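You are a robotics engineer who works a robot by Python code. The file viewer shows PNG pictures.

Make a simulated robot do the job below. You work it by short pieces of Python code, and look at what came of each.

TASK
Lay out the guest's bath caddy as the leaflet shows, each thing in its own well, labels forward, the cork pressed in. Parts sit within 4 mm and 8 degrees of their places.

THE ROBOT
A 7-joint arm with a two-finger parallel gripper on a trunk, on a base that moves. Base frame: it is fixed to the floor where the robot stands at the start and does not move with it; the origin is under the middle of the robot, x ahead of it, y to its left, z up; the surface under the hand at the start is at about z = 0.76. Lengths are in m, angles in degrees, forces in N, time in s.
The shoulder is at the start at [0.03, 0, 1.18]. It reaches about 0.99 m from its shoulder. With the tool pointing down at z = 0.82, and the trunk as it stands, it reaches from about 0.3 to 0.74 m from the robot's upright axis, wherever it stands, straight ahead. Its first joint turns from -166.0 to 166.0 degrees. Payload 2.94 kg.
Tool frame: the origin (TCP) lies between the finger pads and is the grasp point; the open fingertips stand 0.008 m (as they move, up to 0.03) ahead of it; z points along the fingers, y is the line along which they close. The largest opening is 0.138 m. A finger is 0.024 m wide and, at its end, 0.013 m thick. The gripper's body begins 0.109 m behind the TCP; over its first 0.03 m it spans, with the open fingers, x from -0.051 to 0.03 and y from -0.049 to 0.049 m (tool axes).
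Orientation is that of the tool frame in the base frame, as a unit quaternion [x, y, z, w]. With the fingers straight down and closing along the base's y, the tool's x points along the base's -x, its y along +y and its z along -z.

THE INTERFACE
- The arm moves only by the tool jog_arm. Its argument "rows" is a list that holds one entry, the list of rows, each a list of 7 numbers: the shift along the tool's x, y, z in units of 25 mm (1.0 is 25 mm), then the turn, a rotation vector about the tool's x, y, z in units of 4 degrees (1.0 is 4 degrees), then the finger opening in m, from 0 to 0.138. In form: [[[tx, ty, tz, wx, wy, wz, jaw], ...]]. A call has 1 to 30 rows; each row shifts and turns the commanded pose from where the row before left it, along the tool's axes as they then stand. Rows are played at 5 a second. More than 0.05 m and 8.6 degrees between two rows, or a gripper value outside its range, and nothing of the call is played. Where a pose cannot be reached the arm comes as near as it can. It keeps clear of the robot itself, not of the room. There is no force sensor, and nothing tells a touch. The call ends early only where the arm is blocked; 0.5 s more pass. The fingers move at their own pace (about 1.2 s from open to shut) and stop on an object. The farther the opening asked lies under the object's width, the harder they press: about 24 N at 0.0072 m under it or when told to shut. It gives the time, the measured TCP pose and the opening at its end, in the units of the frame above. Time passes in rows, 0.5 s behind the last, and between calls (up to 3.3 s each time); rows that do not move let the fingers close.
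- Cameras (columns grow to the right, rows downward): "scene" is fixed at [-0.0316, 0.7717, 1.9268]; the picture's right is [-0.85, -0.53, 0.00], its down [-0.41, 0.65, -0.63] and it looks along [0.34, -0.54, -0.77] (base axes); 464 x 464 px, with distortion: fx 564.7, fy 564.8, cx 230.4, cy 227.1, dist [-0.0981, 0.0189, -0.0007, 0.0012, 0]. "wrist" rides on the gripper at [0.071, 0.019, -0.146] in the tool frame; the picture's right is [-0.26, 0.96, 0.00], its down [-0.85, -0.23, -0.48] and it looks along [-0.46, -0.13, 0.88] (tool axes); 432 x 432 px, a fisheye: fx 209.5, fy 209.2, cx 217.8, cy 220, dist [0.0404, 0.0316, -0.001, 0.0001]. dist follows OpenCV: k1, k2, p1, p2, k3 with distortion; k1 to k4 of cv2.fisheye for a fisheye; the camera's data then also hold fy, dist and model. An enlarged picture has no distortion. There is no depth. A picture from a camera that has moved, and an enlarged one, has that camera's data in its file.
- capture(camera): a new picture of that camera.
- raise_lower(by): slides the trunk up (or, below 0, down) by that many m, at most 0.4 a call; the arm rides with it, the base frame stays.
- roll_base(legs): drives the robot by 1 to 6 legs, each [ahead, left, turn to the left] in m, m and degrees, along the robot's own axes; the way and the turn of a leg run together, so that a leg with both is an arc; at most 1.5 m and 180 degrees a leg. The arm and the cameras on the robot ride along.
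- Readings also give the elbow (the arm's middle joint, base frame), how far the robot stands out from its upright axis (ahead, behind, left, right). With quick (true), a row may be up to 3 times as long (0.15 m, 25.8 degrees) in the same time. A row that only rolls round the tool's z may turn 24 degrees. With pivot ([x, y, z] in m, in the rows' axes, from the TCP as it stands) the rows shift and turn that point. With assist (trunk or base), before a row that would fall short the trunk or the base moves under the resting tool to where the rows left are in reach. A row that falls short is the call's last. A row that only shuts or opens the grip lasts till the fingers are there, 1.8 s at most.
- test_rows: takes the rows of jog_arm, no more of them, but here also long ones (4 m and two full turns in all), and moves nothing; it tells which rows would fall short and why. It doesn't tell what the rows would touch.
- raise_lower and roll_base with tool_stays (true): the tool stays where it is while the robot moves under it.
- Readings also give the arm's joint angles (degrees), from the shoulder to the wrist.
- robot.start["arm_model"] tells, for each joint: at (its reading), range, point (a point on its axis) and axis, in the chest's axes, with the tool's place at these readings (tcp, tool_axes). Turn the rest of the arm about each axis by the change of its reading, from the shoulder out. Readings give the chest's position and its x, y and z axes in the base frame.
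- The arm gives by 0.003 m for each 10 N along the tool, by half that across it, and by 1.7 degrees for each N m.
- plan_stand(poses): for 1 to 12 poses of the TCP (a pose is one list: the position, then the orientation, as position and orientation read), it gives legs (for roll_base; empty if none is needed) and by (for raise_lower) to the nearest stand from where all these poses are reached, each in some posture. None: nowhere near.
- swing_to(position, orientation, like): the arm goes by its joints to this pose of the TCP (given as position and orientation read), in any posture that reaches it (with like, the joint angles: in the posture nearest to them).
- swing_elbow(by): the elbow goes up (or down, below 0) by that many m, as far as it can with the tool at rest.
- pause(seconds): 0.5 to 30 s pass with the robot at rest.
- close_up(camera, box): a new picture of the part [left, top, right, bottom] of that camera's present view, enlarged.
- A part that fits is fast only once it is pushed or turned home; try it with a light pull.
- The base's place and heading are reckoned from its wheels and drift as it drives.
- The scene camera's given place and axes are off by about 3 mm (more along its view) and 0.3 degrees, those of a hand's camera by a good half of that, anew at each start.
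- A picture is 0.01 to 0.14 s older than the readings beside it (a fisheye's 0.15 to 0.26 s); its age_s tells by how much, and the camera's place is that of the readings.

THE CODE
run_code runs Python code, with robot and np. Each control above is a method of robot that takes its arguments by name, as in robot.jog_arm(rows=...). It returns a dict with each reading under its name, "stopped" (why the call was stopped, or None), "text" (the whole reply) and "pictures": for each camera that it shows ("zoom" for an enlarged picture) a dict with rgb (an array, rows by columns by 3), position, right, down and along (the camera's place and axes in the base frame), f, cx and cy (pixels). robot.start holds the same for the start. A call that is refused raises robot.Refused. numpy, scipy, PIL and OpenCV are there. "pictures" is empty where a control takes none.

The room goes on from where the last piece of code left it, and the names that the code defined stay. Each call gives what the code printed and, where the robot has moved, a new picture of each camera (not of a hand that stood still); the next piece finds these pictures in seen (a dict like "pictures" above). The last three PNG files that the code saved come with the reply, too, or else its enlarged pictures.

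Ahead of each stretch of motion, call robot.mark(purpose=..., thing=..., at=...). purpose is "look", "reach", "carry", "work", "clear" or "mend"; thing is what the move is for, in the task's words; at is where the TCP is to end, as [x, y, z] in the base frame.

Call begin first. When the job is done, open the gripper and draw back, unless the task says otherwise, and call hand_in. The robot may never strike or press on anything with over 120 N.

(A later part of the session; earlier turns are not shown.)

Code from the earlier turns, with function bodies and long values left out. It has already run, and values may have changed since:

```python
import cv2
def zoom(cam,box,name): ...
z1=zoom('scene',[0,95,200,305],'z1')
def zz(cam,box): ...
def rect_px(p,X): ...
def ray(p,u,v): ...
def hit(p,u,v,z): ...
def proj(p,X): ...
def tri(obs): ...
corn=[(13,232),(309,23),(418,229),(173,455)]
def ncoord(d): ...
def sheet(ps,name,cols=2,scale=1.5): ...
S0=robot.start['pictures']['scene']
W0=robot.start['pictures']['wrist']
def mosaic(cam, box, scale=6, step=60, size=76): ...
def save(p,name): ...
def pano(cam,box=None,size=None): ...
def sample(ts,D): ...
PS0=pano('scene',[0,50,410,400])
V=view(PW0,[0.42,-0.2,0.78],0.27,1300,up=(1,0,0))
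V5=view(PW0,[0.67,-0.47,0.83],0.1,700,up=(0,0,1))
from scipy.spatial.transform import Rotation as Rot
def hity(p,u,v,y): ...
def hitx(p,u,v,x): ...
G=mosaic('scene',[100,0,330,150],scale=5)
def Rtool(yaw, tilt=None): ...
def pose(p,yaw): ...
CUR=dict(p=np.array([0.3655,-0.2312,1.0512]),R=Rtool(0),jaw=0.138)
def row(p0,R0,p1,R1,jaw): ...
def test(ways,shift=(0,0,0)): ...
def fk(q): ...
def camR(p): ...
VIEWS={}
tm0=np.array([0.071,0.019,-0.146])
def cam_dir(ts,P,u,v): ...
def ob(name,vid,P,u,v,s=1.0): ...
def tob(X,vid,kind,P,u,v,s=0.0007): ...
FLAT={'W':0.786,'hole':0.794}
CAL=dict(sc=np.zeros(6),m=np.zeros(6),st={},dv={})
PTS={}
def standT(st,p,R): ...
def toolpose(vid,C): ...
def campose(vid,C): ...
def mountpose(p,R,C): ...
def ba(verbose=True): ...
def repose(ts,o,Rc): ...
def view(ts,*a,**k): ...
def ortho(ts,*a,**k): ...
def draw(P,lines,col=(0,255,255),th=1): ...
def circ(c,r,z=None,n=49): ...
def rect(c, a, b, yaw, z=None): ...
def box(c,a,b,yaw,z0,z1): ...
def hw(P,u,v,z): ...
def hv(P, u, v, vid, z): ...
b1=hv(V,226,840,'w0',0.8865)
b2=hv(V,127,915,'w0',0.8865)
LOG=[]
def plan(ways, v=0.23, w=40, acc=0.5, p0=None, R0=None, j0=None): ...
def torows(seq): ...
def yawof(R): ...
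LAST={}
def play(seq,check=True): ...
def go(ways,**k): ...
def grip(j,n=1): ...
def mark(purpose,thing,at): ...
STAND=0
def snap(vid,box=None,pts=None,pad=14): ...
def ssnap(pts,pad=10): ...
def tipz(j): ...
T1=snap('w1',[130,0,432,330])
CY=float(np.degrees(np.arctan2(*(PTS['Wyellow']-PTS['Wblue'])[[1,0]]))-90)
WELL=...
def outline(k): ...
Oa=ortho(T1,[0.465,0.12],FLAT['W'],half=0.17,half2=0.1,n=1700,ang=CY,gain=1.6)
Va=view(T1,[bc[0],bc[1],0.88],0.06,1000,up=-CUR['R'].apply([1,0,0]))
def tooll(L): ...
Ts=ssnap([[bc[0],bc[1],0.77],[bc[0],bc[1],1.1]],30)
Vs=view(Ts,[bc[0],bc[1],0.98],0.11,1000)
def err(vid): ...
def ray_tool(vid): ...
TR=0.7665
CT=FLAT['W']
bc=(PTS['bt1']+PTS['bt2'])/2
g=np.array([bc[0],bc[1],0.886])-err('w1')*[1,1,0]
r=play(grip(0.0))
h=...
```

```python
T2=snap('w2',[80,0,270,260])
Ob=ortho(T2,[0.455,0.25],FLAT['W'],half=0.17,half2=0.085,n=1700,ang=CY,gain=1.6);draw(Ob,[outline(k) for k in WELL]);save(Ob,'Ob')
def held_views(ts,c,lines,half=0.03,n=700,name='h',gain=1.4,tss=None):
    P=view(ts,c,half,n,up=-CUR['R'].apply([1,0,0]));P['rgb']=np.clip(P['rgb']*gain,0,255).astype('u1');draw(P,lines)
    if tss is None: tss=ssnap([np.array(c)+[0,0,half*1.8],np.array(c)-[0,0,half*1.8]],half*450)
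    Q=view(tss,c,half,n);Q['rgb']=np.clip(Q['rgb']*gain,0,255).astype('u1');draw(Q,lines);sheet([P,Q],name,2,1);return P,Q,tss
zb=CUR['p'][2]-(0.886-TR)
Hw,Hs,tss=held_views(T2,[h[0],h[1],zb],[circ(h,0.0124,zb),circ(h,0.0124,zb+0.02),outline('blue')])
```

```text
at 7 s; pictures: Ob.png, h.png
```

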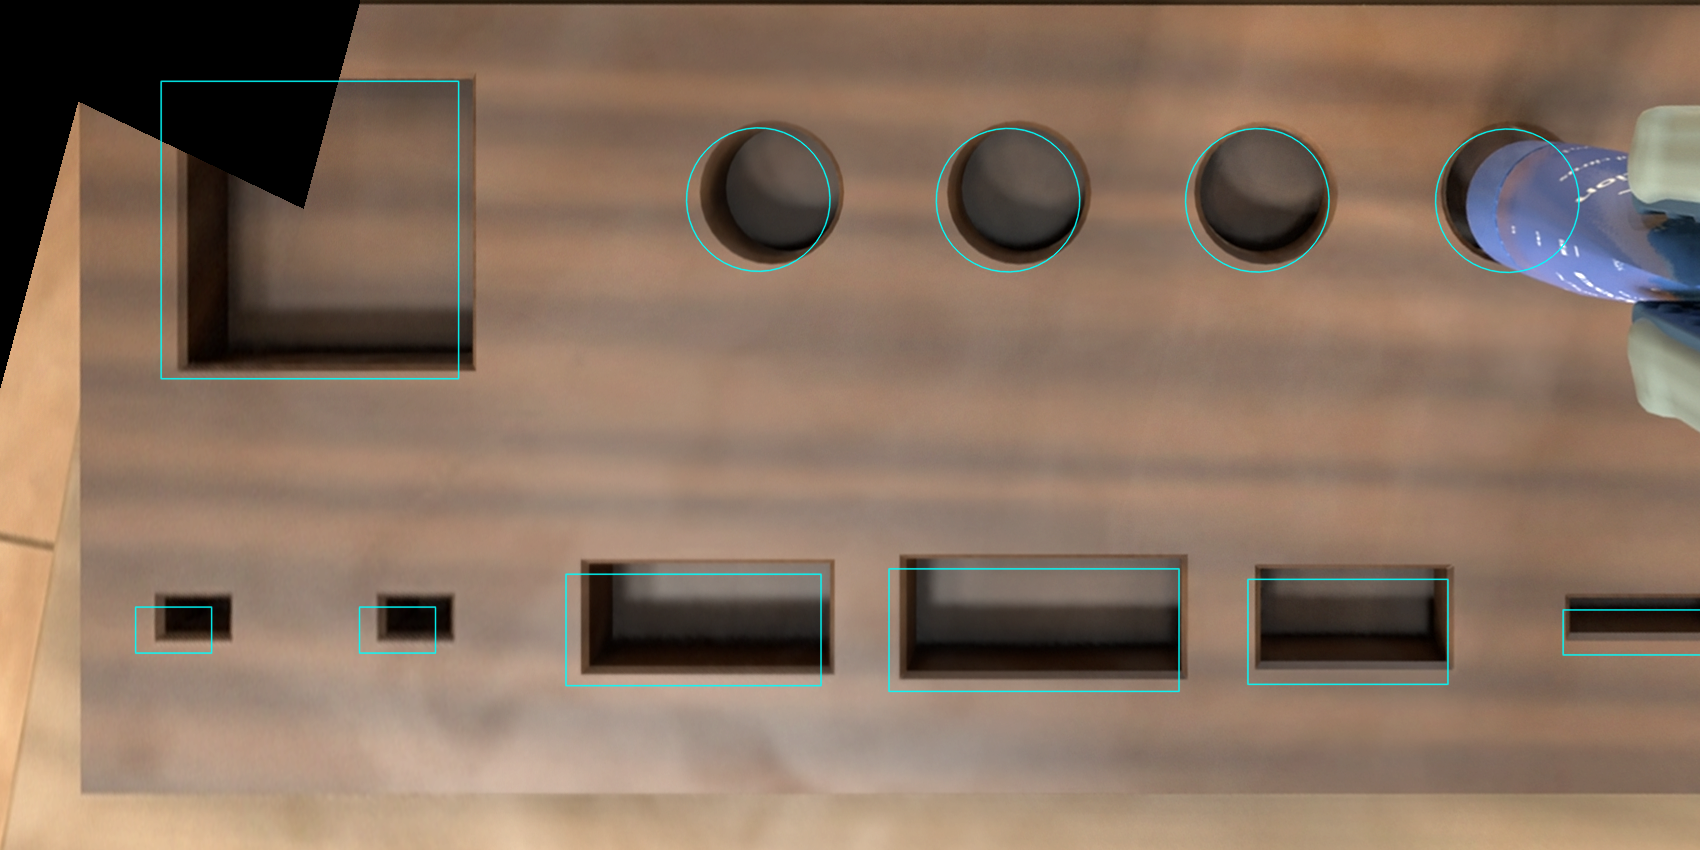

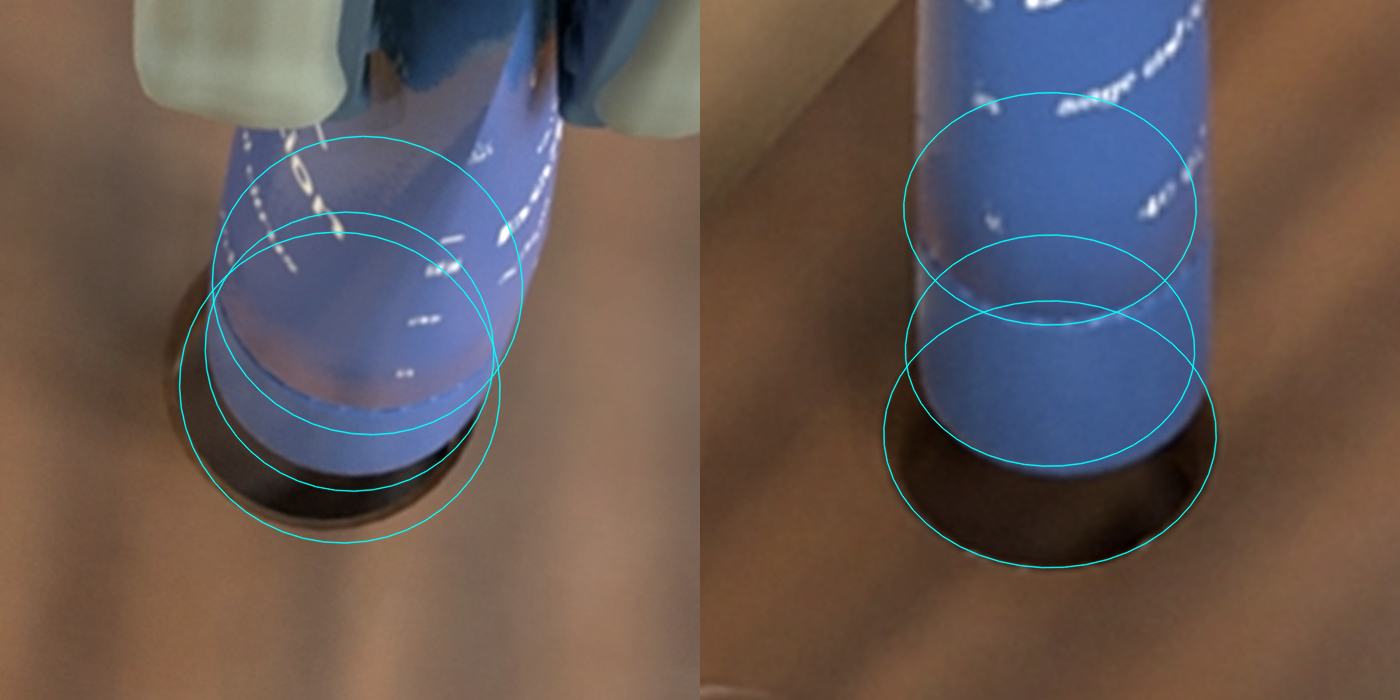

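```python
for k,v in dict(yellow=(772,192.5),green=(1019.5,193),red=(1266,193.5),white=(194,617),black=(416,617),pink=(708,616),gsoap=(1044,616),cotton=(1354.5,616.5),diff=(327,223),cFL=(81,793)).items(): ob('W'+k,'w2',Ob,*v,s=0.7)
ba(False)
CY=float(np.degrees(np.arctan2(*(PTS['Wyellow']-PTS['Wblue'])[[1,0]]))-90);CT=FLAT['W'];print(CY,CT,PTS['Wblue'])
repose(tss,*campose('s',CAL))
zb=toolpose('w2',CAL)[0][2]-(0.886-TR)
w=PTS['Wblue']
Hw,Hs,tss=held_views(T2,[w[0],w[1],zb],[circ(w,0.0124,zb),circ(w,0.0124,zb+0.02),outline('blue')],tss=tss)
ims=[]
for ts in (T1,PS0):
  for k in ('red','cup','gsoap'):
    P=ortho(ts,PTS['W'+k],CT,half=0.035,n=500,ang=CY,gain=1.8);wd=WELL[k];c=PTS['W'+k]
    draw(P,[outline(k)]);draw(P,[circ(c,wd-0.0013,CT-0.015) if np.isscalar(wd) else rect(c,wd[0]-0.0026,wd[1]-0.0026,CY,CT-0.015)],(255,255,0));ims.append(P)
sheet(ims,'d',3,1)
```

```text
cost 32.8 scene [ 0.8015  2.14   -1.4327] [-0.1166  0.3562 -0.0583] mount [1.704  0.4071 1.0732] [0.0818 0.0763 0.1699] {'W': np.float64(0.784656049125179), 'hole': np.float64(0.7913649837120623)}
w0 [ 0.16  0.55 -0.71] [ 0.03  0.09 -0.11]
w1 [ 0.35 -1.57 -0.27] [-0.13 -0.08  0.05]
w2 [-0.56  0.65  1.15] [ 0.05  0.07 -0.02]
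5.674858083748973 0.784656049125179 [0.5135 0.1227 0.7847]
at 7 s; pictures: h.png, d.png
```

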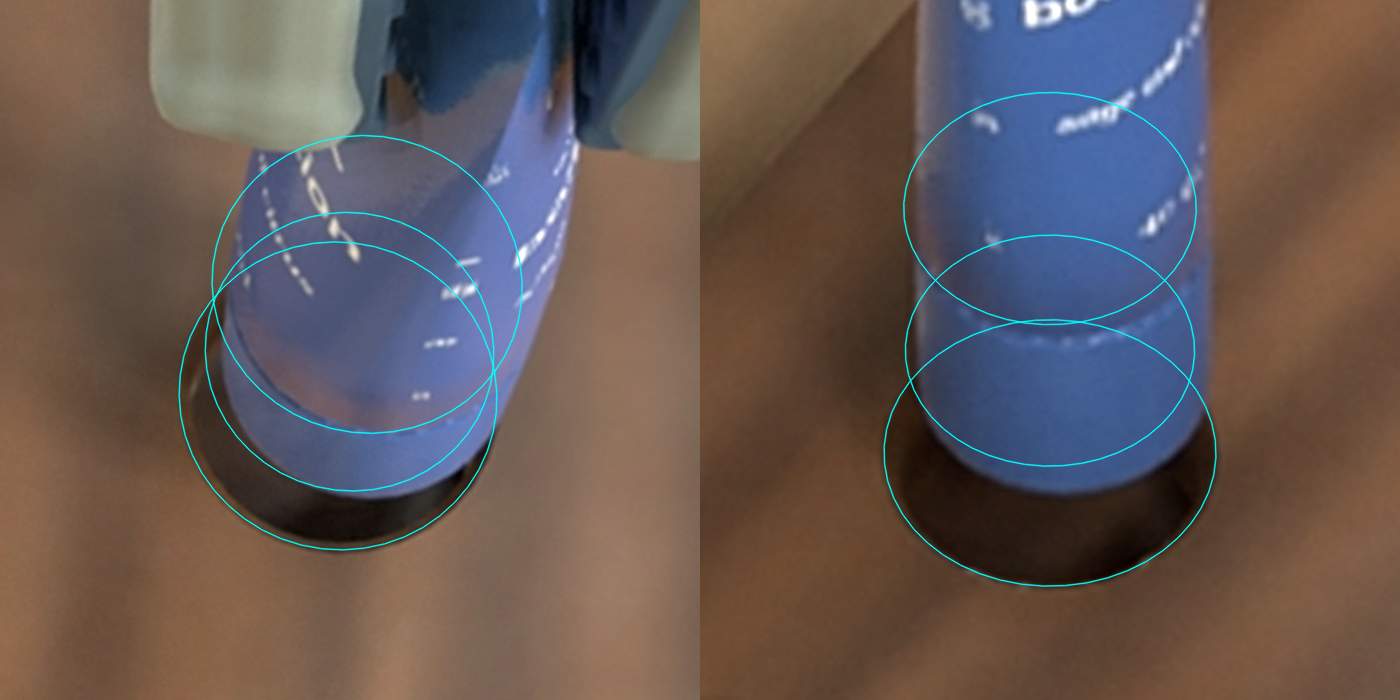

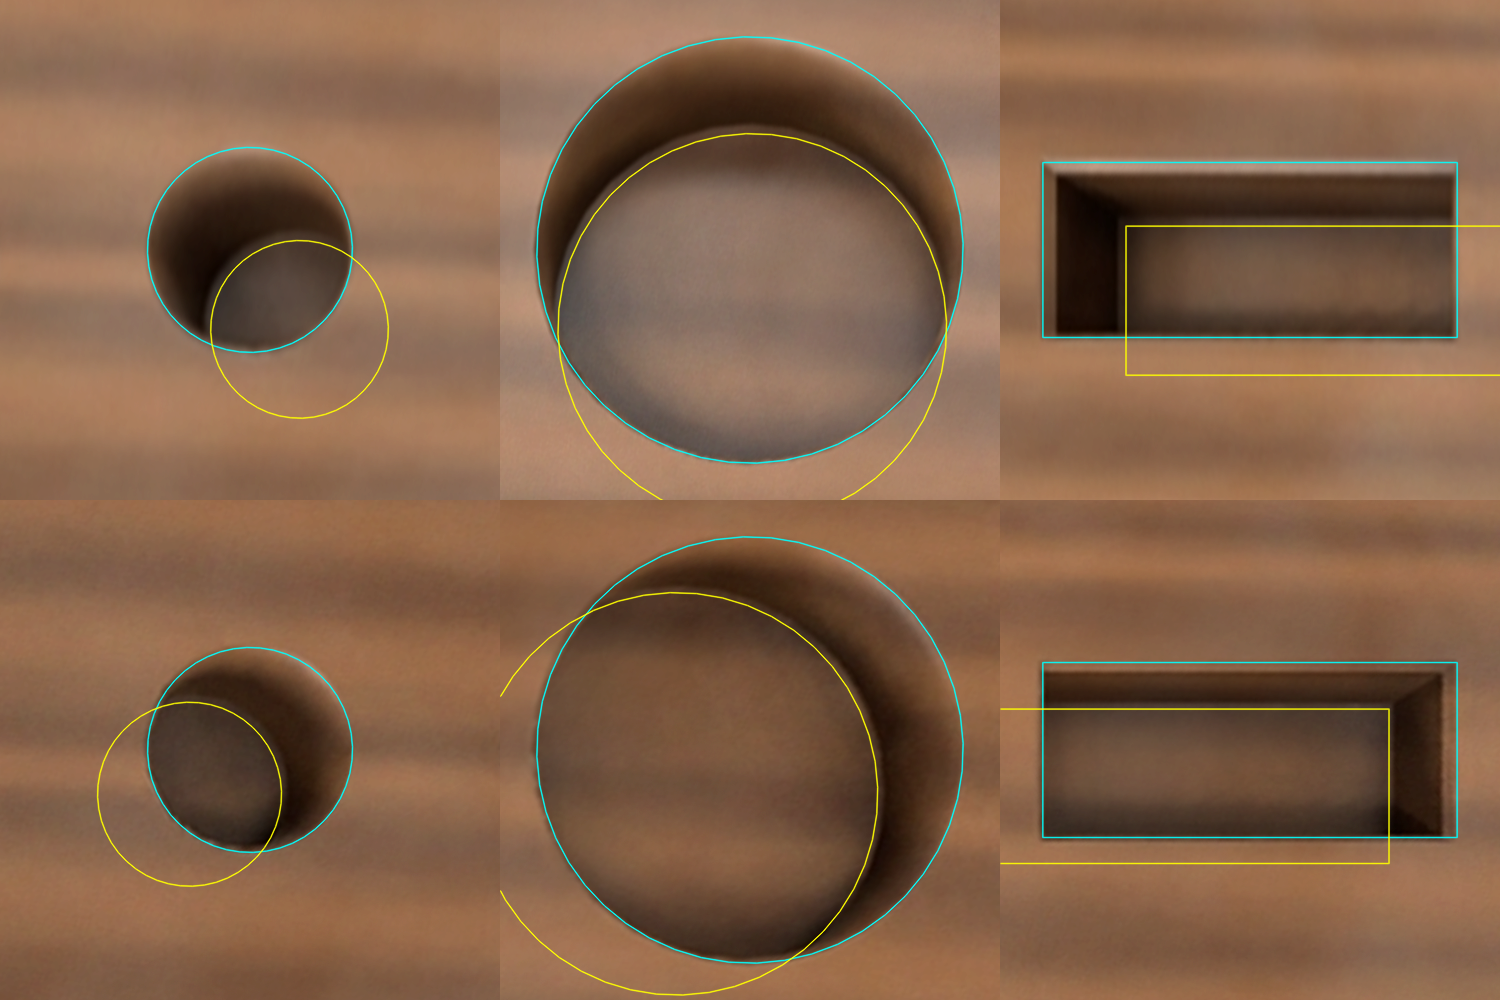

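```python
def fix(c,obs,zs=0.002):
    # obs: (view, du, dv): pixel offsets of the thing from the drawn point c
    c=np.asarray(c,float);Am=np.zeros((3,3));b=np.zeros(3)
    for P,du,dv in obs:
        q=proj(P,c)[0];d=ray(P,q[0]+du,q[1]+dv);M=(np.eye(3)-np.outer(d,d))/0.0003**2;Am+=M;b+=M@(P['position']-c)
    Am[2,2]+=1/zs**2;x=np.linalg.solve(Am,b);print('offset mm',np.round(x*1e3,2));return x
c=np.array([w[0],w[1],zb]);e=fix(c,[(Hw,17,4),(Hs,14,25)])
DEP=0.014
drop=(zb+e[2])-(CT-DEP);print(drop)
p1=CUR['p']-[e[0],e[1],0.006];p2=CUR['p']-[e[0],e[1],drop]
mark('carry','blue tube',p2)
r=go([(p1,None,None,0.003,0.04),(p2,None,None,0,0.04)])
T3=snap('w3',pts=[[w[0],w[1],CT],CUR['p']],pad=30)
Hw,Hs,tss=held_views(T3,[w[0],w[1],CT+0.01],[circ(w,0.0124,CT-DEP+0.02),outline('blue')])
```

```text
offset mm [-1.57 -0.22 -2.16]
0.02651401328878744
4 rows; cmd [0.5144 0.1239 0.8912] -84.22 read-cmd mm [0.8 1.  1. ] [0.07 0.25 0.13] open 0.0117 q [-22.4, 42.6, -10.6, 101.3, 11.8, 37.5, 89.3] chest [-0.0008, -0.0009, 1.1802] t 8.2
at 8 s; pictures: scene, wrist, h.png
```

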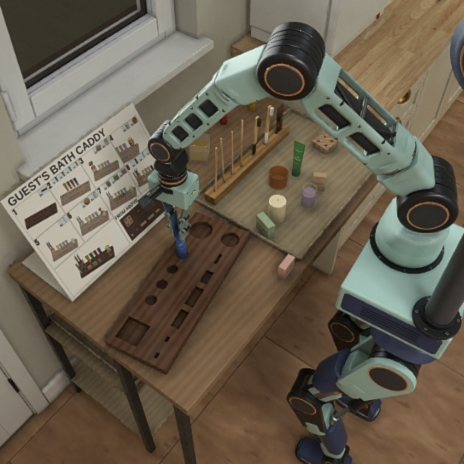

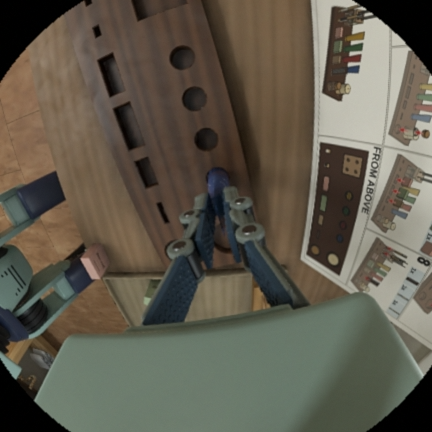

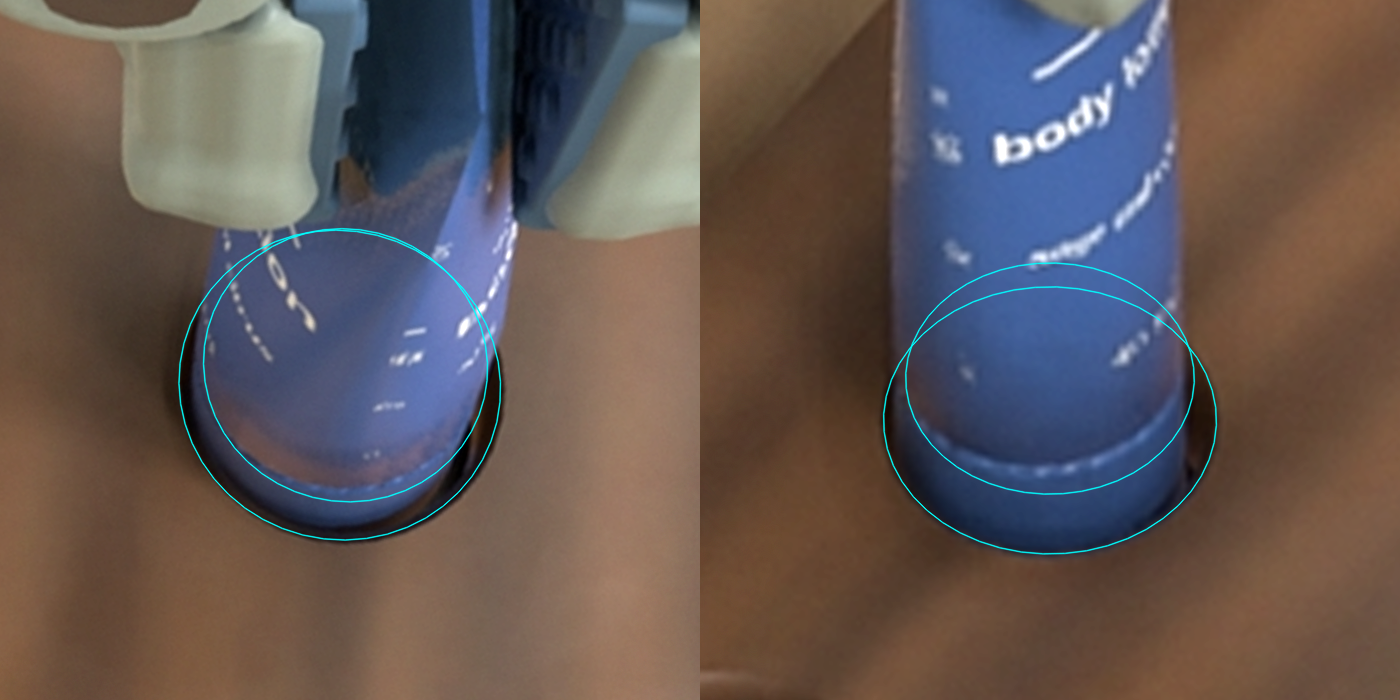

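```python
for p,R,rd in LOG: print(p,np.round((fk(rd['joint angles'])[0]+[0,0,1.18]-p)*1e3,1),np.round((np.array(rd['position'])-p)*1e3,1),rd['robot x, y, heading'],rd['trunk travel left (down, up)'])
for k in('w1','w2','w3'): print(k,np.round((VIEWS[k]['nom'][0]-(VIEWS[k]['p']+VIEWS[k]['R'].apply(tm0)))*1e3,1))
T3+=repose(pano('wrist',[90,30,260,160]),*campose('w3',CAL))
Oc=ortho(T3,[0.465,0.2],CT,half=0.13,half2=0.075,n=1300,ang=CY,gain=1.6);draw(Oc,[outline(k) for k in WELL]);save(Oc,'Oc')
```

```text
[ 0.3178 -0.0657  0.945 ] [-0.7 -1.2 -0.8] [-0.6  0.7 -1.2] [0.0002, 0.0033, -0.1] [-0.4, 0.054]
[ 0.3182 -0.0628  0.886 ] [-0.7 -0.7 -1.1] [-0.9 -0.3 -0.2] [0.0002, 0.0033, -0.1] [-0.4, 0.054]
[ 0.3182 -0.0628  0.886 ] [-0.3 -0.9 -1.1] [-1.  -0.3 -0.1] [0.0002, 0.0033, -0.1] [-0.4, 0.054]
[0.5129 0.1237 0.9177] [-1.4 -0.2 -1.2] [-1.  -0.8 -1.4] [0.0002, 0.0033, -0.1] [-0.4, 0.054]
[0.5144 0.1239 0.8912] [1.3 0.  0.5] [0.8 1.  1. ] [0.0002, 0.0033, -0.1] [-0.4, 0.054]
w1 [-0.6 -0.2 -0.9]
w2 [-0.5 -0.6  0.4]
w3 [0.5 0.6 0. ]
at 8 s; pictures: Oc.png
```

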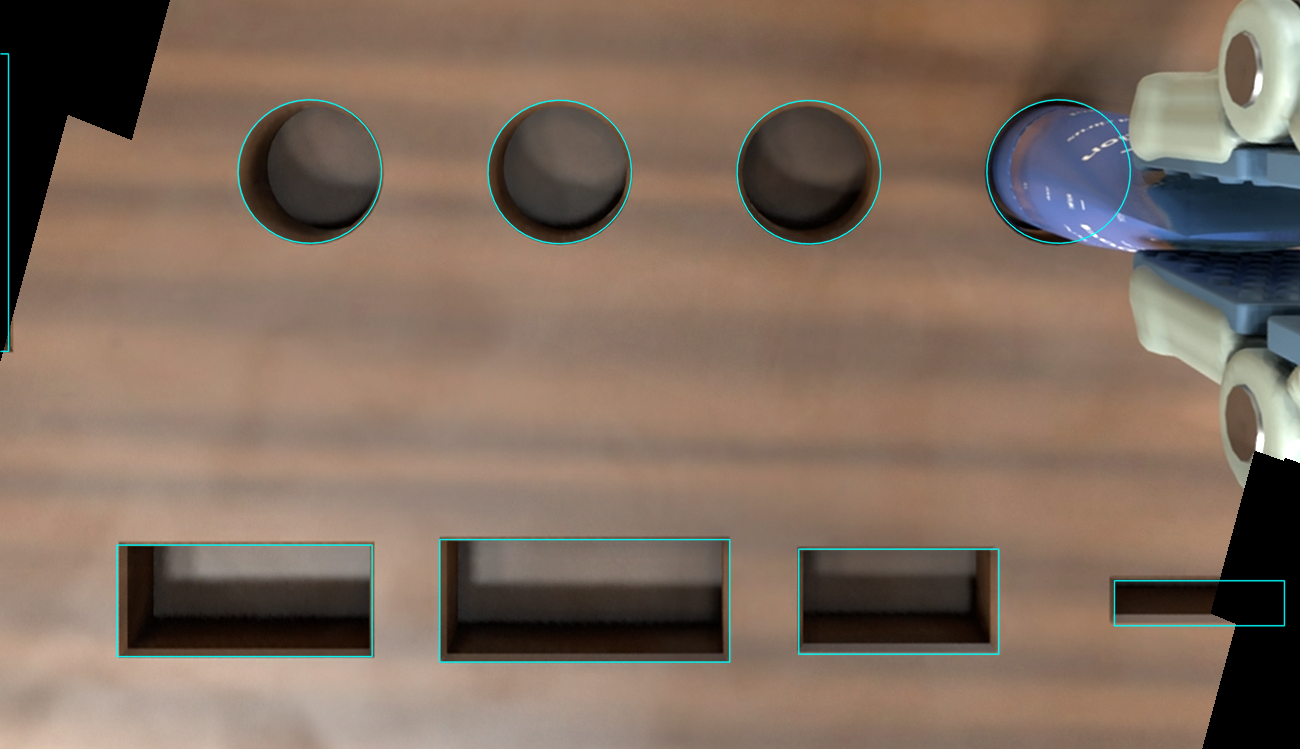

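```python
Gl=mosaic('scene',[0,240,260,464],scale=3);save(Gl,'Gl')
Tl=repose(pano('wrist',[0,20,200,400],size=110),*campose('w3',CAL))
Gw=view(Tl,[0.15,-0.2,0.2],0.6,900);
Gx=view(T1+repose([zz('wrist',[0,0,432,432])],*campose('w3',CAL))[:0],[0.2,-0.4,0.3],0.5,900);sheet([Gw,Gx],'Gw',2,0.8)
raw=dict(W0);repose([raw],*campose('w1',CAL));print('basket',hit(raw,80,322,0.15))
```

```text
basket [-0.2528 -1.9738  0.15  ]
at 8 s; pictures: Gl.png, Gw.png
```

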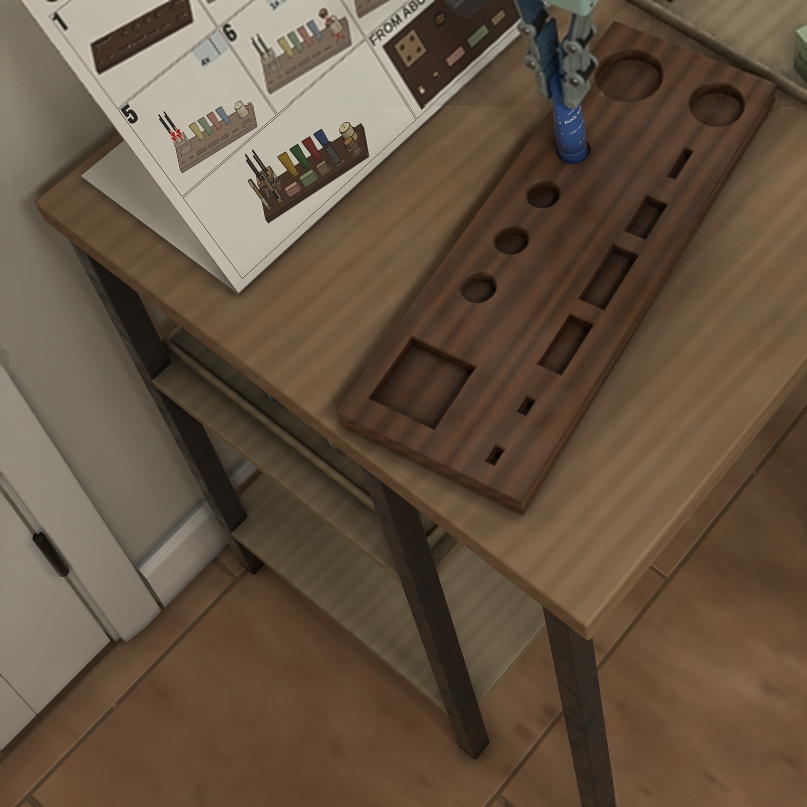

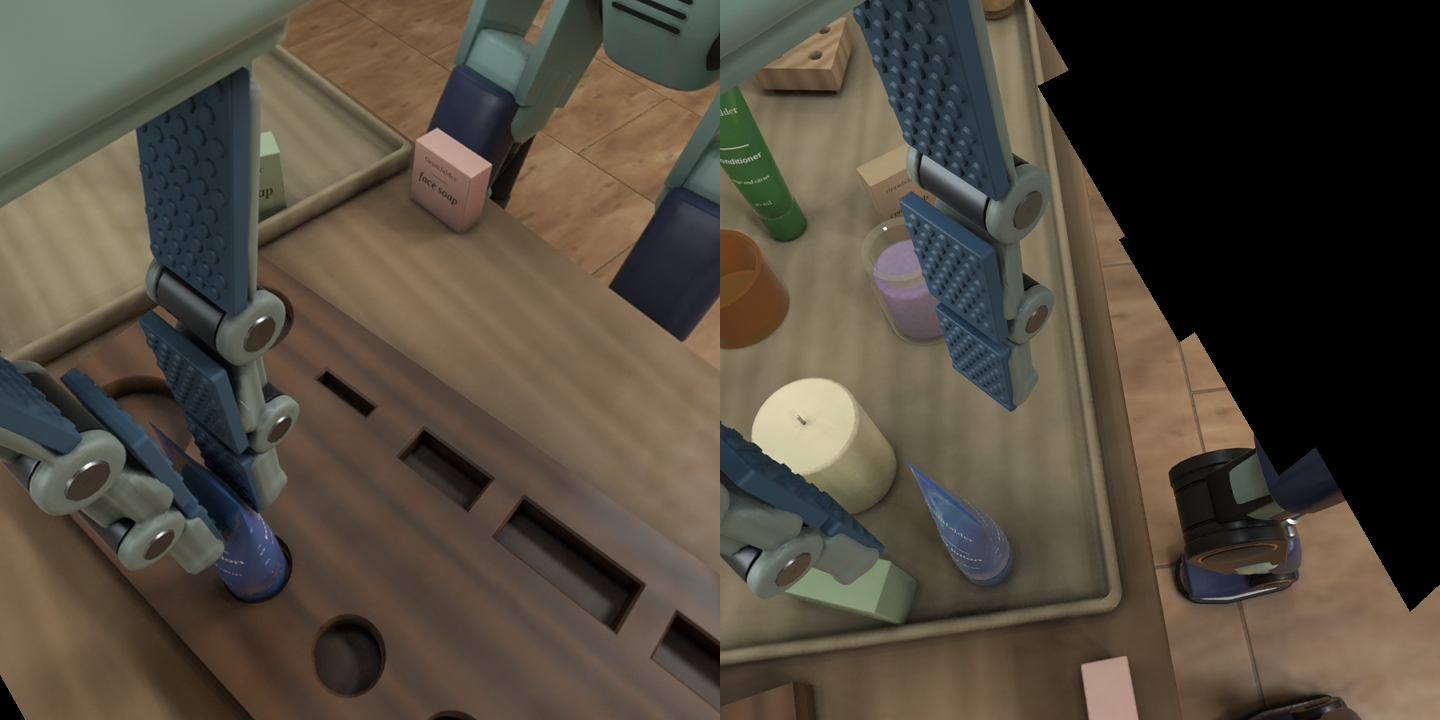

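```python
def wray(P,u,v,vid):
    ts=PS0 if vid=='s' else VIEWS[vid]['ts'];return ts[0]['position'],camR(ts[0])@cam_dir(ts,P,u,v)
o1,d1=wray(G,668,450,'s');o2,d2=wray(V5,389,120,'w0')
t=np.linalg.solve(np.array([d1[:2],-d2[:2]]).T,(o2-o1)[:2]);wc=o1+d1*t[0];print('wall corner',wc)
nrm=np.array([1,-0.0785,0])
def onwall(u,v,off=0):
    o,d=wray(G,u,v,'s');return o+d*((wc-o)@nrm-off)/(d@nrm)
s0=onwall(528,268);print('sill at wall',s0,'sill tip',hv(G,581,293,'s',s0[2]),hv(G,175,590,'s',s0[2]),'counter',onwall(668,320))
ct=onwall(668,320)[2];print(hv(G,668,320,'s',ct),hv(G,1000,465,'s',ct),hv(G,772,272,'s',ct),hv(G,1005,367,'s',ct))
rc=(PTS['red1']+PTS['red2'])/2;print(rc,np.degrees(np.arctan2(*(PTS['red1']-PTS['red2'])[[1,0]])))
yc=(PTS['yel1']+PTS['yel2'])/2;print(yc,np.degrees(np.arctan2(*(PTS['yel1']-PTS['yel2'])[[1,0]])))
gc=(PTS['gt1']+PTS['gt2'])/2;print(gc,np.degrees(np.arctan2(*(PTS['gt1']-PTS['gt2'])[[1,0]])))
```

```text
wall corner [ 0.8253 -0.6005  0.7785]
sill at wall [ 0.8364 -0.4593  0.9862] sill tip [ 0.7954 -0.4543  0.9862] [ 0.8231 -0.1076  0.9862] counter [ 0.8254 -0.5994  0.8788]
[ 0.8254 -0.5994  0.8788] [ 0.5703 -0.5776  0.8788] [ 0.7971 -0.6838  0.8788] [ 0.6164 -0.6713  0.8788]
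[ 0.7142 -0.383   0.8786] 73.8604852238602
[ 0.6775 -0.4913  0.8784] 29.635715075178407
[ 0.4138 -0.2989  0.8859] -2.4055739798185627
at 8 s; pictures: none, as the robot has not moved
```

```python
p=CUR['p'].copy()
up=np.array([0.55,0.04,1.04])
mark('clear','blue tube',up)
seq=[(p-[0,0,0.0015],CUR['R'],0.0)]+[(p-[0,0,0.0015],CUR['R'],0.035)]
seq+=plan([(p+[0,0,0.07],None,0.035,0.04),(up,-95,0.035)],p0=p-[0,0,0.0015],j0=0.035)
r=play(seq)
mark('reach','red tube',[rc[0],rc[1],0.878])
before=dict(r)
r=robot.roll_base(legs=[[0.02,-0.22,0]]);print(r['text'])
```

```text
9 rows; cmd [0.55 0.04 1.04] -95.0 read-cmd mm [ 1.2 -0.3  0.6] [ 0.08 -0.08  0.06] open 0.0346 q [-17.0, 31.1, -17.4, 92.9, 10.6, 57.6, 91.1] chest [-0.0008, -0.0006, 1.1805] t 10.6
clock: 13.2
position: [0.5713, -0.1745, 1.0399]
orientation: [0.734, 0.679, 0.0, 0.0]
opening: 0.0346
joint angles: [-17.1, 31.1, -17.3, 92.9, 10.6, 57.5, 91.1]
elbow: [0.2577, -0.1608, 1.4716]
trunk travel left (down, up): [-0.4, 0.054]
robot x, y, heading: [0.0203, -0.2159, 0.4]
stands out: [0.601, 0.283, 0.283, 0.283]
chest position: [0.0194, -0.2162, 1.179]
chest axes: [[1.0, 0.0034, 0.0], [-0.0034, 1.0, -0.0004], [0.0, 0.0004, 1.0]]
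at 13 s; pictures: scene, wrist
```

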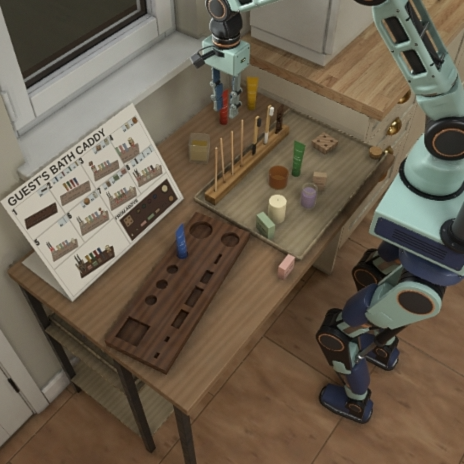

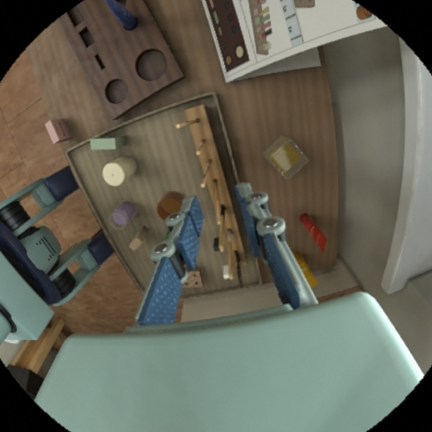

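```python
LAST.clear();LAST.update(r)
yaw1=yawof(Rot.from_quat(r['orientation']));print(yaw1)
CUR.update(p=np.array([r['position'][0],r['position'][1],1.04]),R=Rtool(yaw1));STAND=1
T4=snap('w4',[40,0,340,300])
LM={}
def lms(vid,names,half=0.015,n=300,cols=5,name='lm',gain=1.4,ts=None):
    ims=[];LM.clear();ts=VIEWS[vid]['ts'] if ts is None else ts
    for k in names:
        if k[0]=='W' and k[1:] in WELL:
            wd=WELL[k[1:]];hh=max(half,(wd if np.isscalar(wd) else max(wd)/2)+0.006)
            P=ortho(ts,PTS[k],PTS[k][2],half=hh,n=n,ang=CY,gain=gain*1.2);draw(P,[outline(k[1:])])
        else:
            P=view(ts,PTS[k],half,n,up=(1,0,0.0));P['rgb']=np.clip(P['rgb']*gain,0,255).astype('u1')
        draw(P,[[PTS[k]]]);cv2.putText(P['rgb'],k,(3,14),0,0.5,(255,255,255),1);LM[k]=(vid,P);ims.append(P)
    sheet(ims,name,cols,1);LM['_']=(list(names),cols,n)
def lmset(s=1.0,**kw):
    # pixel in the sheet as shown
    names,cols,n=LM['_']
    for k,(u,v) in kw.items():
        i=names.index(k);vid,P=LM[k];ob(k,vid,P,u-(i%cols)*n,v-(i//cols)*n,s)
lms('w4',['wick','gs1','gs2','gs3','gs4','reedtop1','reedtop2','reedtop3','red1','red2','cb1','cb2','pink1','pink2','WcBR','WcFR','Wjar','Wcup','Wcomb','hole1'])
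```

```text
-94.4581427091163
at 13 s; pictures: lm.png
```

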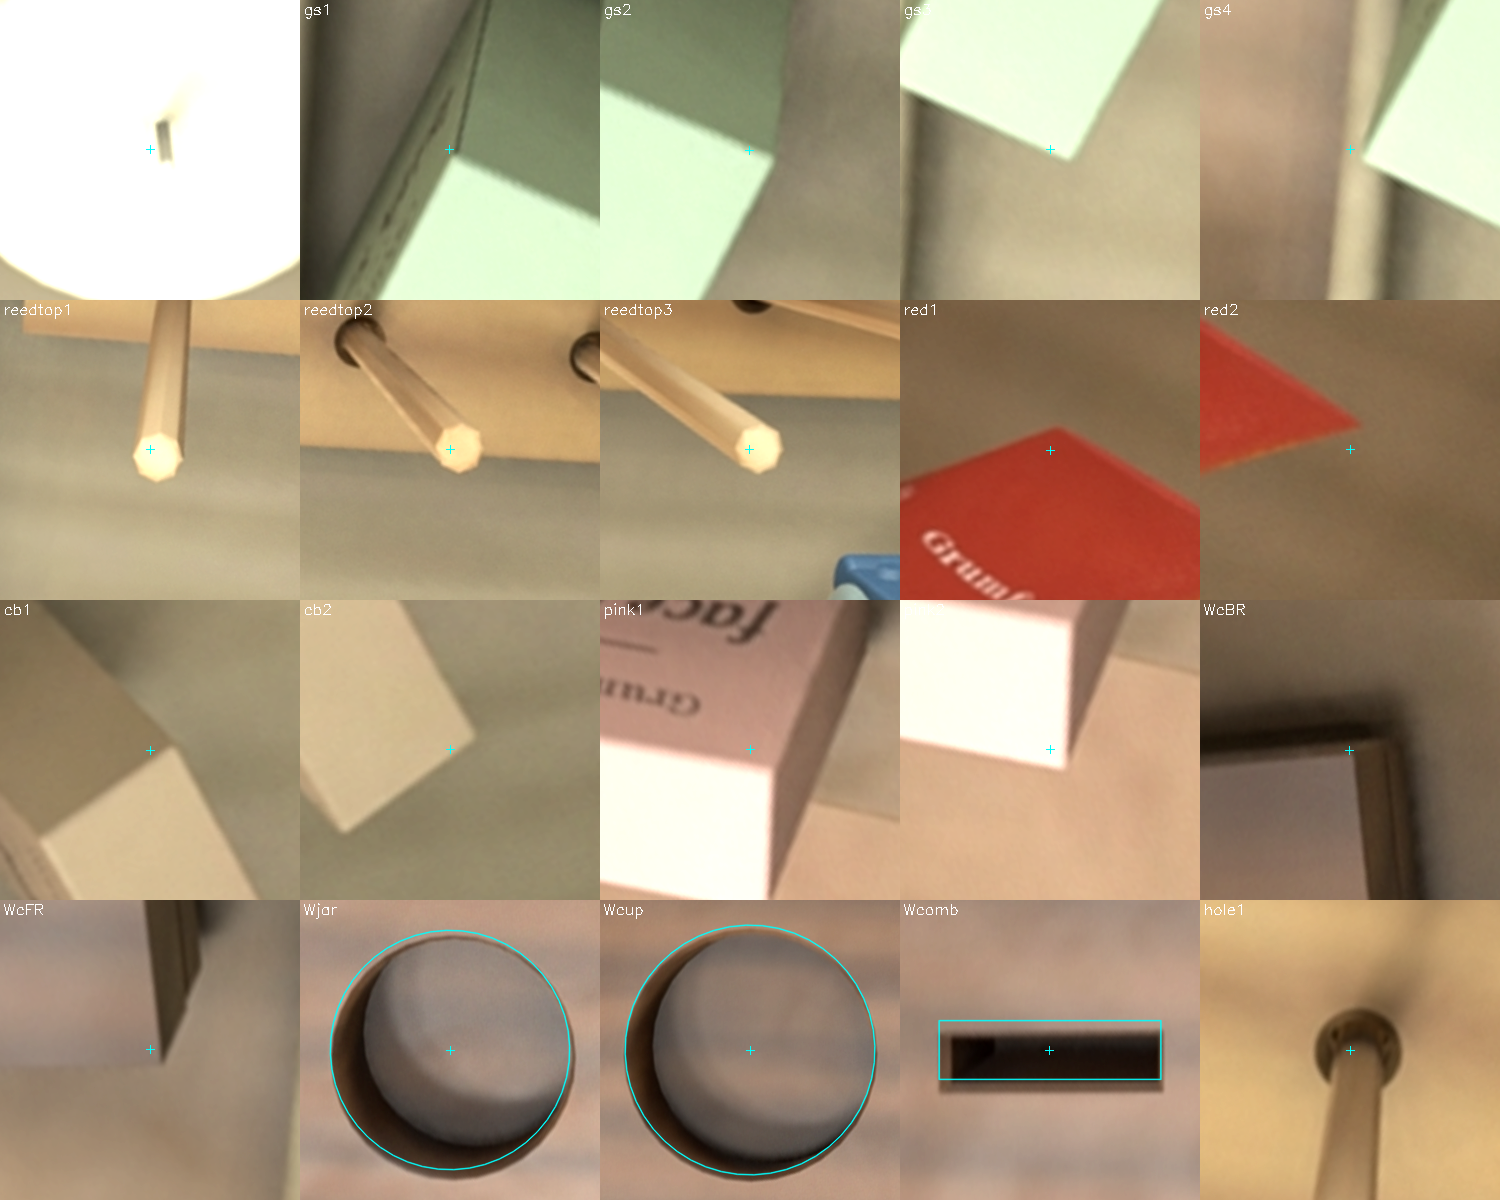

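```python
lmset(wick=(166,159),gs1=(455,156),gs2=(774,159),gs3=(1071,161),gs4=(1362,159),reedtop1=(157,457),reedtop2=(458,448),reedtop3=(758,449),red1=(1058,428),red2=(1360,424),cb1=(173,747),cb2=(476,738),pink1=(772,768),pink2=(1067,769),WcBR=(1353,754),WcFR=(161,1064),Wjar=(454,1057),Wcup=(751,1054),Wcomb=(1051,1061),hole1=(1358,1052))
for k,v in dict(yellow=(310,171.5),green=(559,171.5),red=(808,171.5),pink=(245,599),gsoap=(585,599),cotton=(898,600)).items(): ob('W'+k,'w3',Oc,*v,s=0.8)
def absorb():
    st=CAL['st'].get(STAND)
    if st is None: return
    CUR['p'],CUR['R']=standT(st,CUR['p'],CUR['R'])
    for v in VIEWS.values():
        if v['stand']==STAND: v['p'],v['R']=standT(st,v['p'],v['R'])
    CAL['st'][STAND]=np.zeros(4)
def refit():
    global CY,CT
    ba(False);absorb();CY=float(np.degrees(np.arctan2(*(PTS['Wyellow']-PTS['Wblue'])[[1,0]]))-90);CT=FLAT['W'];print('CY',CY,'CT',CT)
refit()
def crimp(a,b): 
    c=(PTS[a]+PTS[b])/2;y=float(np.degrees(np.arctan2(*(PTS[a]-PTS[b])[[1,0]])));print(c,y);return c,y
rc,ry=crimp('red1','red2');ry-=180
tgt=np.array([rc[0],rc[1],rc[2]+0.05])
mark('reach','red tube',rc)
r=go([([rc[0]-0.015,rc[1]+0.01,1.0],ry,0.04,0.06),(tgt,ry,0.04)])
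T5=snap('w5',pts=[rc,[rc[0],rc[1],0.76]],pad=30)
tss=ssnap([rc+[0,0,0.05],[rc[0],rc[1],0.76]],20)
def pads(j=None,z=0.03):
    j=LAST['opening'] if j is None else j
    return [tooll([[0.012,s*j/2,z],[-0.012,s*j/2,z]]) for s in(1,-1)]
Hw,Hs,tss=held_views(T5,rc,[[PTS['red1'],PTS['red2']],circ(rc,0.0124,rc[2]-0.12)]+pads(),half=0.045,tss=tss)
```

```text
cost 39.3 scene [ 0.1995  2.3546 -1.2718] [-0.1198  0.3355 -0.05  ] mount [1.7165 0.4342 1.0571] [0.0861 0.0755 0.1734] {'W': np.float64(0.7846564195650857), 'hole': np.float64(0.7914629459664881)}
stand 1 [ 0.6594  1.2388 -0.9187] -0.3439468817938967
w0 [ 0.13  0.51 -0.58] [ 0.03  0.08 -0.11]
w1 [ 0.33 -1.56 -0.16] [-0.14 -0.09  0.05]
w2 [-0.51  0.67  1.13] [ 0.06  0.07 -0.01]
w3 [ 0.03 -0.    0.34] [ 0.01  0.01 -0.01]
w4 [ 0.    0.   -0.57] [ 0.   -0.01 -0.  ]
CY 5.701281494359719 CT 0.7846564195650857
[ 0.7146 -0.3832  0.8786] 74.35847674412666
9 rows; cmd [ 0.7146 -0.3832  0.9286] -105.64 read-cmd mm [-0.   2.2  0.7] [0.25 0.05 0.21] open 0.0395 q [8.0, 68.0, -17.6, 43.1, 17.5, 70.8, 84.9] chest [0.0203, -0.2178, 1.1804] t 15.5
at 16 s; pictures: scene, wrist, h.png
```

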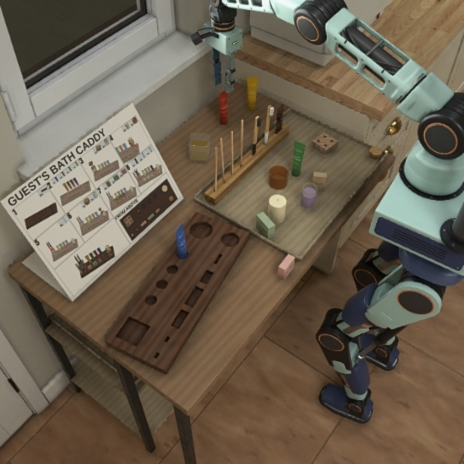

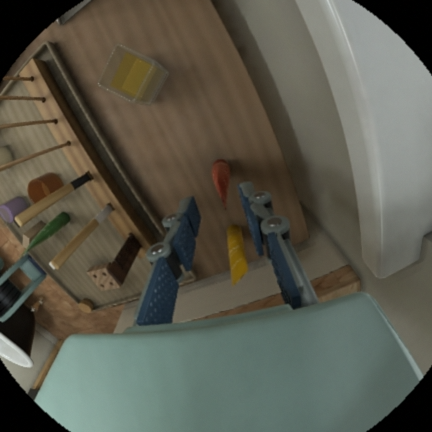

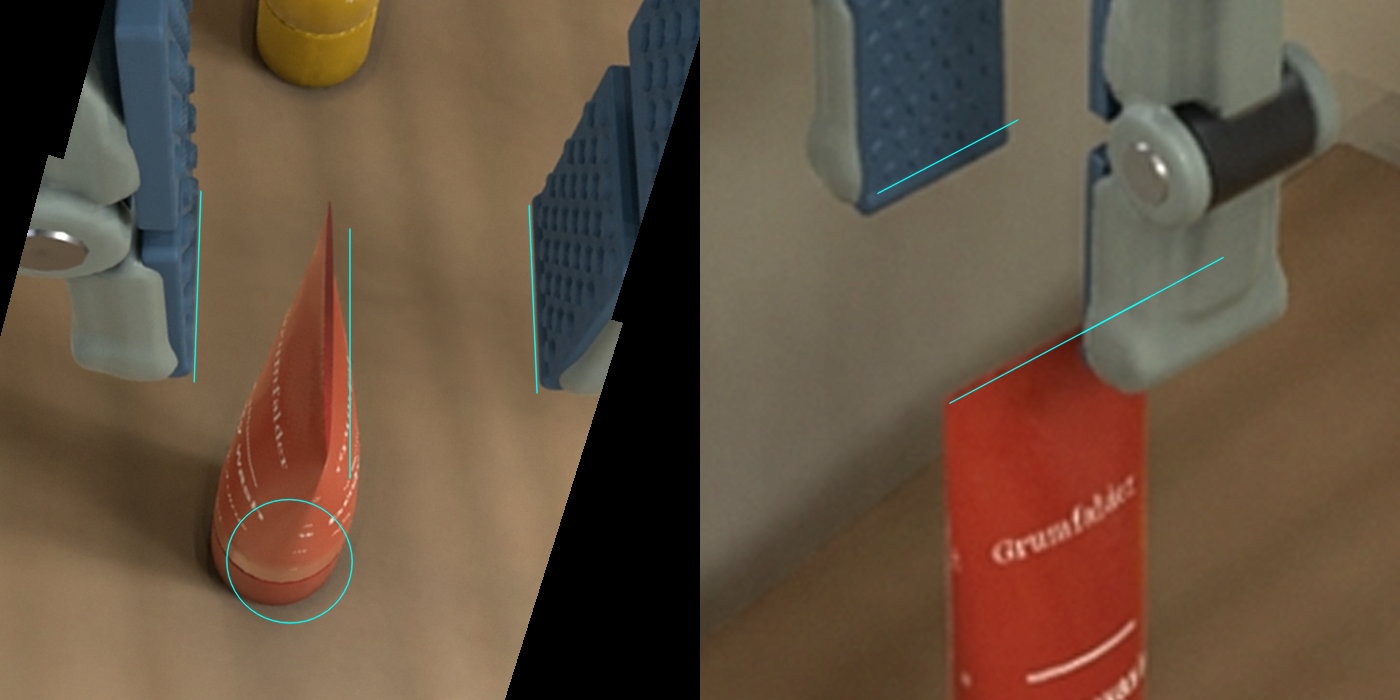

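```python
ob('red2','w5',Hw,330,202);ob('red1','w5',Hw,329,452)
e=fix(rc,[(Hw,-21,-27)],zs=0.0002)
g=np.array([rc[0]+e[0],rc[1]+e[1],0.8786])
mark('reach','red tube',g)
r=go([(g+[0,0,0.03],None,0.035,0.01),(g,None,0.035,0,0.1)])
r=play(grip(0.0))
if 0.005<r['opening']<0.02:
    w=PTS['Wred'];h=np.array([w[0],w[1],CT+0.12+0.012])
    mark('carry','red tube',h-[0,0,0.026])
    # up behind the rack, left past its end, then over the blue tube to the well
    ways=[(g+[-0.012,0.005,0.13],None,None,0.04),([0.665,-0.22,1.03],-100,None,0.06),([0.63,-0.08,1.04],-95,None,0.06),([0.54,0.04,1.04],-90,None,0.06),([h[0],h[1],1.035],CY-90,None,0.025),(h,None,None,0,0.15)]
    seq=plan(ways);print(len(seq),robot.test_rows(rows=[torows(seq)])['text'])
    for p,R,j in seq: print(p,round(yawof(R)))
print('leaflet',[hv(z1,*c,'s',0.76) for c in corn[2:]])
```

```text
offset mm [ 1.65 -4.22 -0.  ]
4 rows; cmd [ 0.7163 -0.3874  0.8786] -105.64 read-cmd mm [3.6 0.3 0.4] [0.25 0.05 0.21] open 0.0349 q [8.8, 73.6, -17.1, 39.8, 17.9, 68.3, 85.0] chest [0.0202, -0.2178, 1.1804] t 16.8
1 rows; cmd [ 0.7163 -0.3874  0.8786] -105.64 read-cmd mm [3.7 0.4 0.3] [0.25 0.05 0.21] open 0.012 q [8.8, 73.6, -17.1, 39.8, 17.9, 68.3, 85.0] chest [0.0204, -0.2179, 1.1804] t 17.6
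22 every row is in reach
[ 0.7154 -0.3871  0.8879] -106
[ 0.7128 -0.386   0.9158] -106
[ 0.7089 -0.3843  0.9587] -106
[ 0.7028 -0.3729  1.0002] -106
[ 0.6924 -0.3334  1.0151] -104
[ 0.6821 -0.2906  1.0207] -102
[ 0.6716 -0.2476  1.0261] -101
[ 0.6611 -0.2047  1.0306] -99
[ 0.6504 -0.1616  1.0342] -98
[ 0.639  -0.1188  1.0371] -96
[ 0.6223 -0.0777  1.0391] -95
[ 0.5995 -0.0395  1.04  ] -93
[ 0.5729 -0.0038  1.04  ] -92
[0.5497 0.0341 1.0396] -90
[0.5327 0.0751 1.0386] -89
[0.5214 0.1181 1.0371] -87
[0.5118 0.1586 1.034 ] -85
[0.5085 0.1724 1.0102] -84
[0.5085 0.1724 0.9812] -84
[0.5085 0.1724 0.9522] -84
[0.5085 0.1724 0.926 ] -84
[0.5085 0.1724 0.9167] -84
leaflet [array([ 0.6439, -0.0502,  0.76  ]), array([0.6783, 0.3718, 0.76  ])]
at 18 s; pictures: scene, wrist
```

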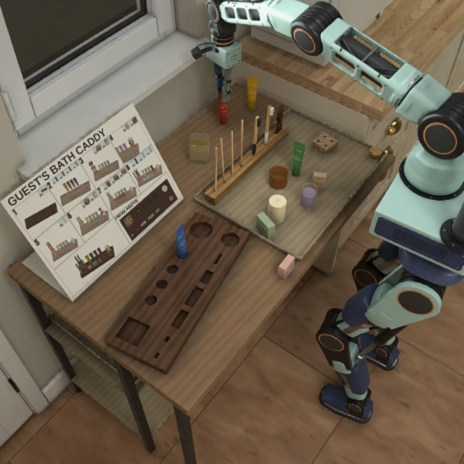

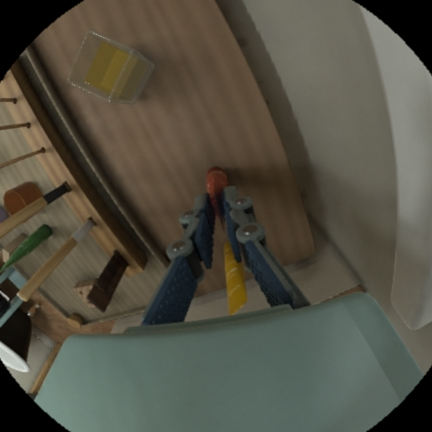

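```python
r=play(seq)
def hover_check(vid,well,zb,lines,half=0.03,names=None,box=[60,0,330,270]):
    ts=snap(vid,box)
    w=PTS['W'+well]
    P=ortho(ts,[0.465,w[1]+0.02],CT,half=0.15,half2=0.08,n=1500,ang=CY,gain=1.6);draw(P,[outline(k) for k in WELL]);save(P,'Oc')
    return (P,)+held_views(ts,[w[0],w[1],zb],lines+[outline(well)],half=half)
zb=CT+0.012
Oc,Hw,Hs,tss=hover_check('w6','red',zb,[circ(w,0.0124,zb),circ(w,0.0124,zb+0.021)])
```

```text
22 rows; cmd [0.5085 0.1724 0.9167] -84.3 read-cmd mm [ 0.1 -3.7  0. ] [0.24 0.09 0.3 ] open 0.012 q [-46.4, 51.9, -10.6, 76.8, 10.9, 52.1, 117.3] chest [0.0204, -0.2179, 1.1804] t 22.6
at 23 s; pictures: scene, wrist, Oc.png, h.png
```

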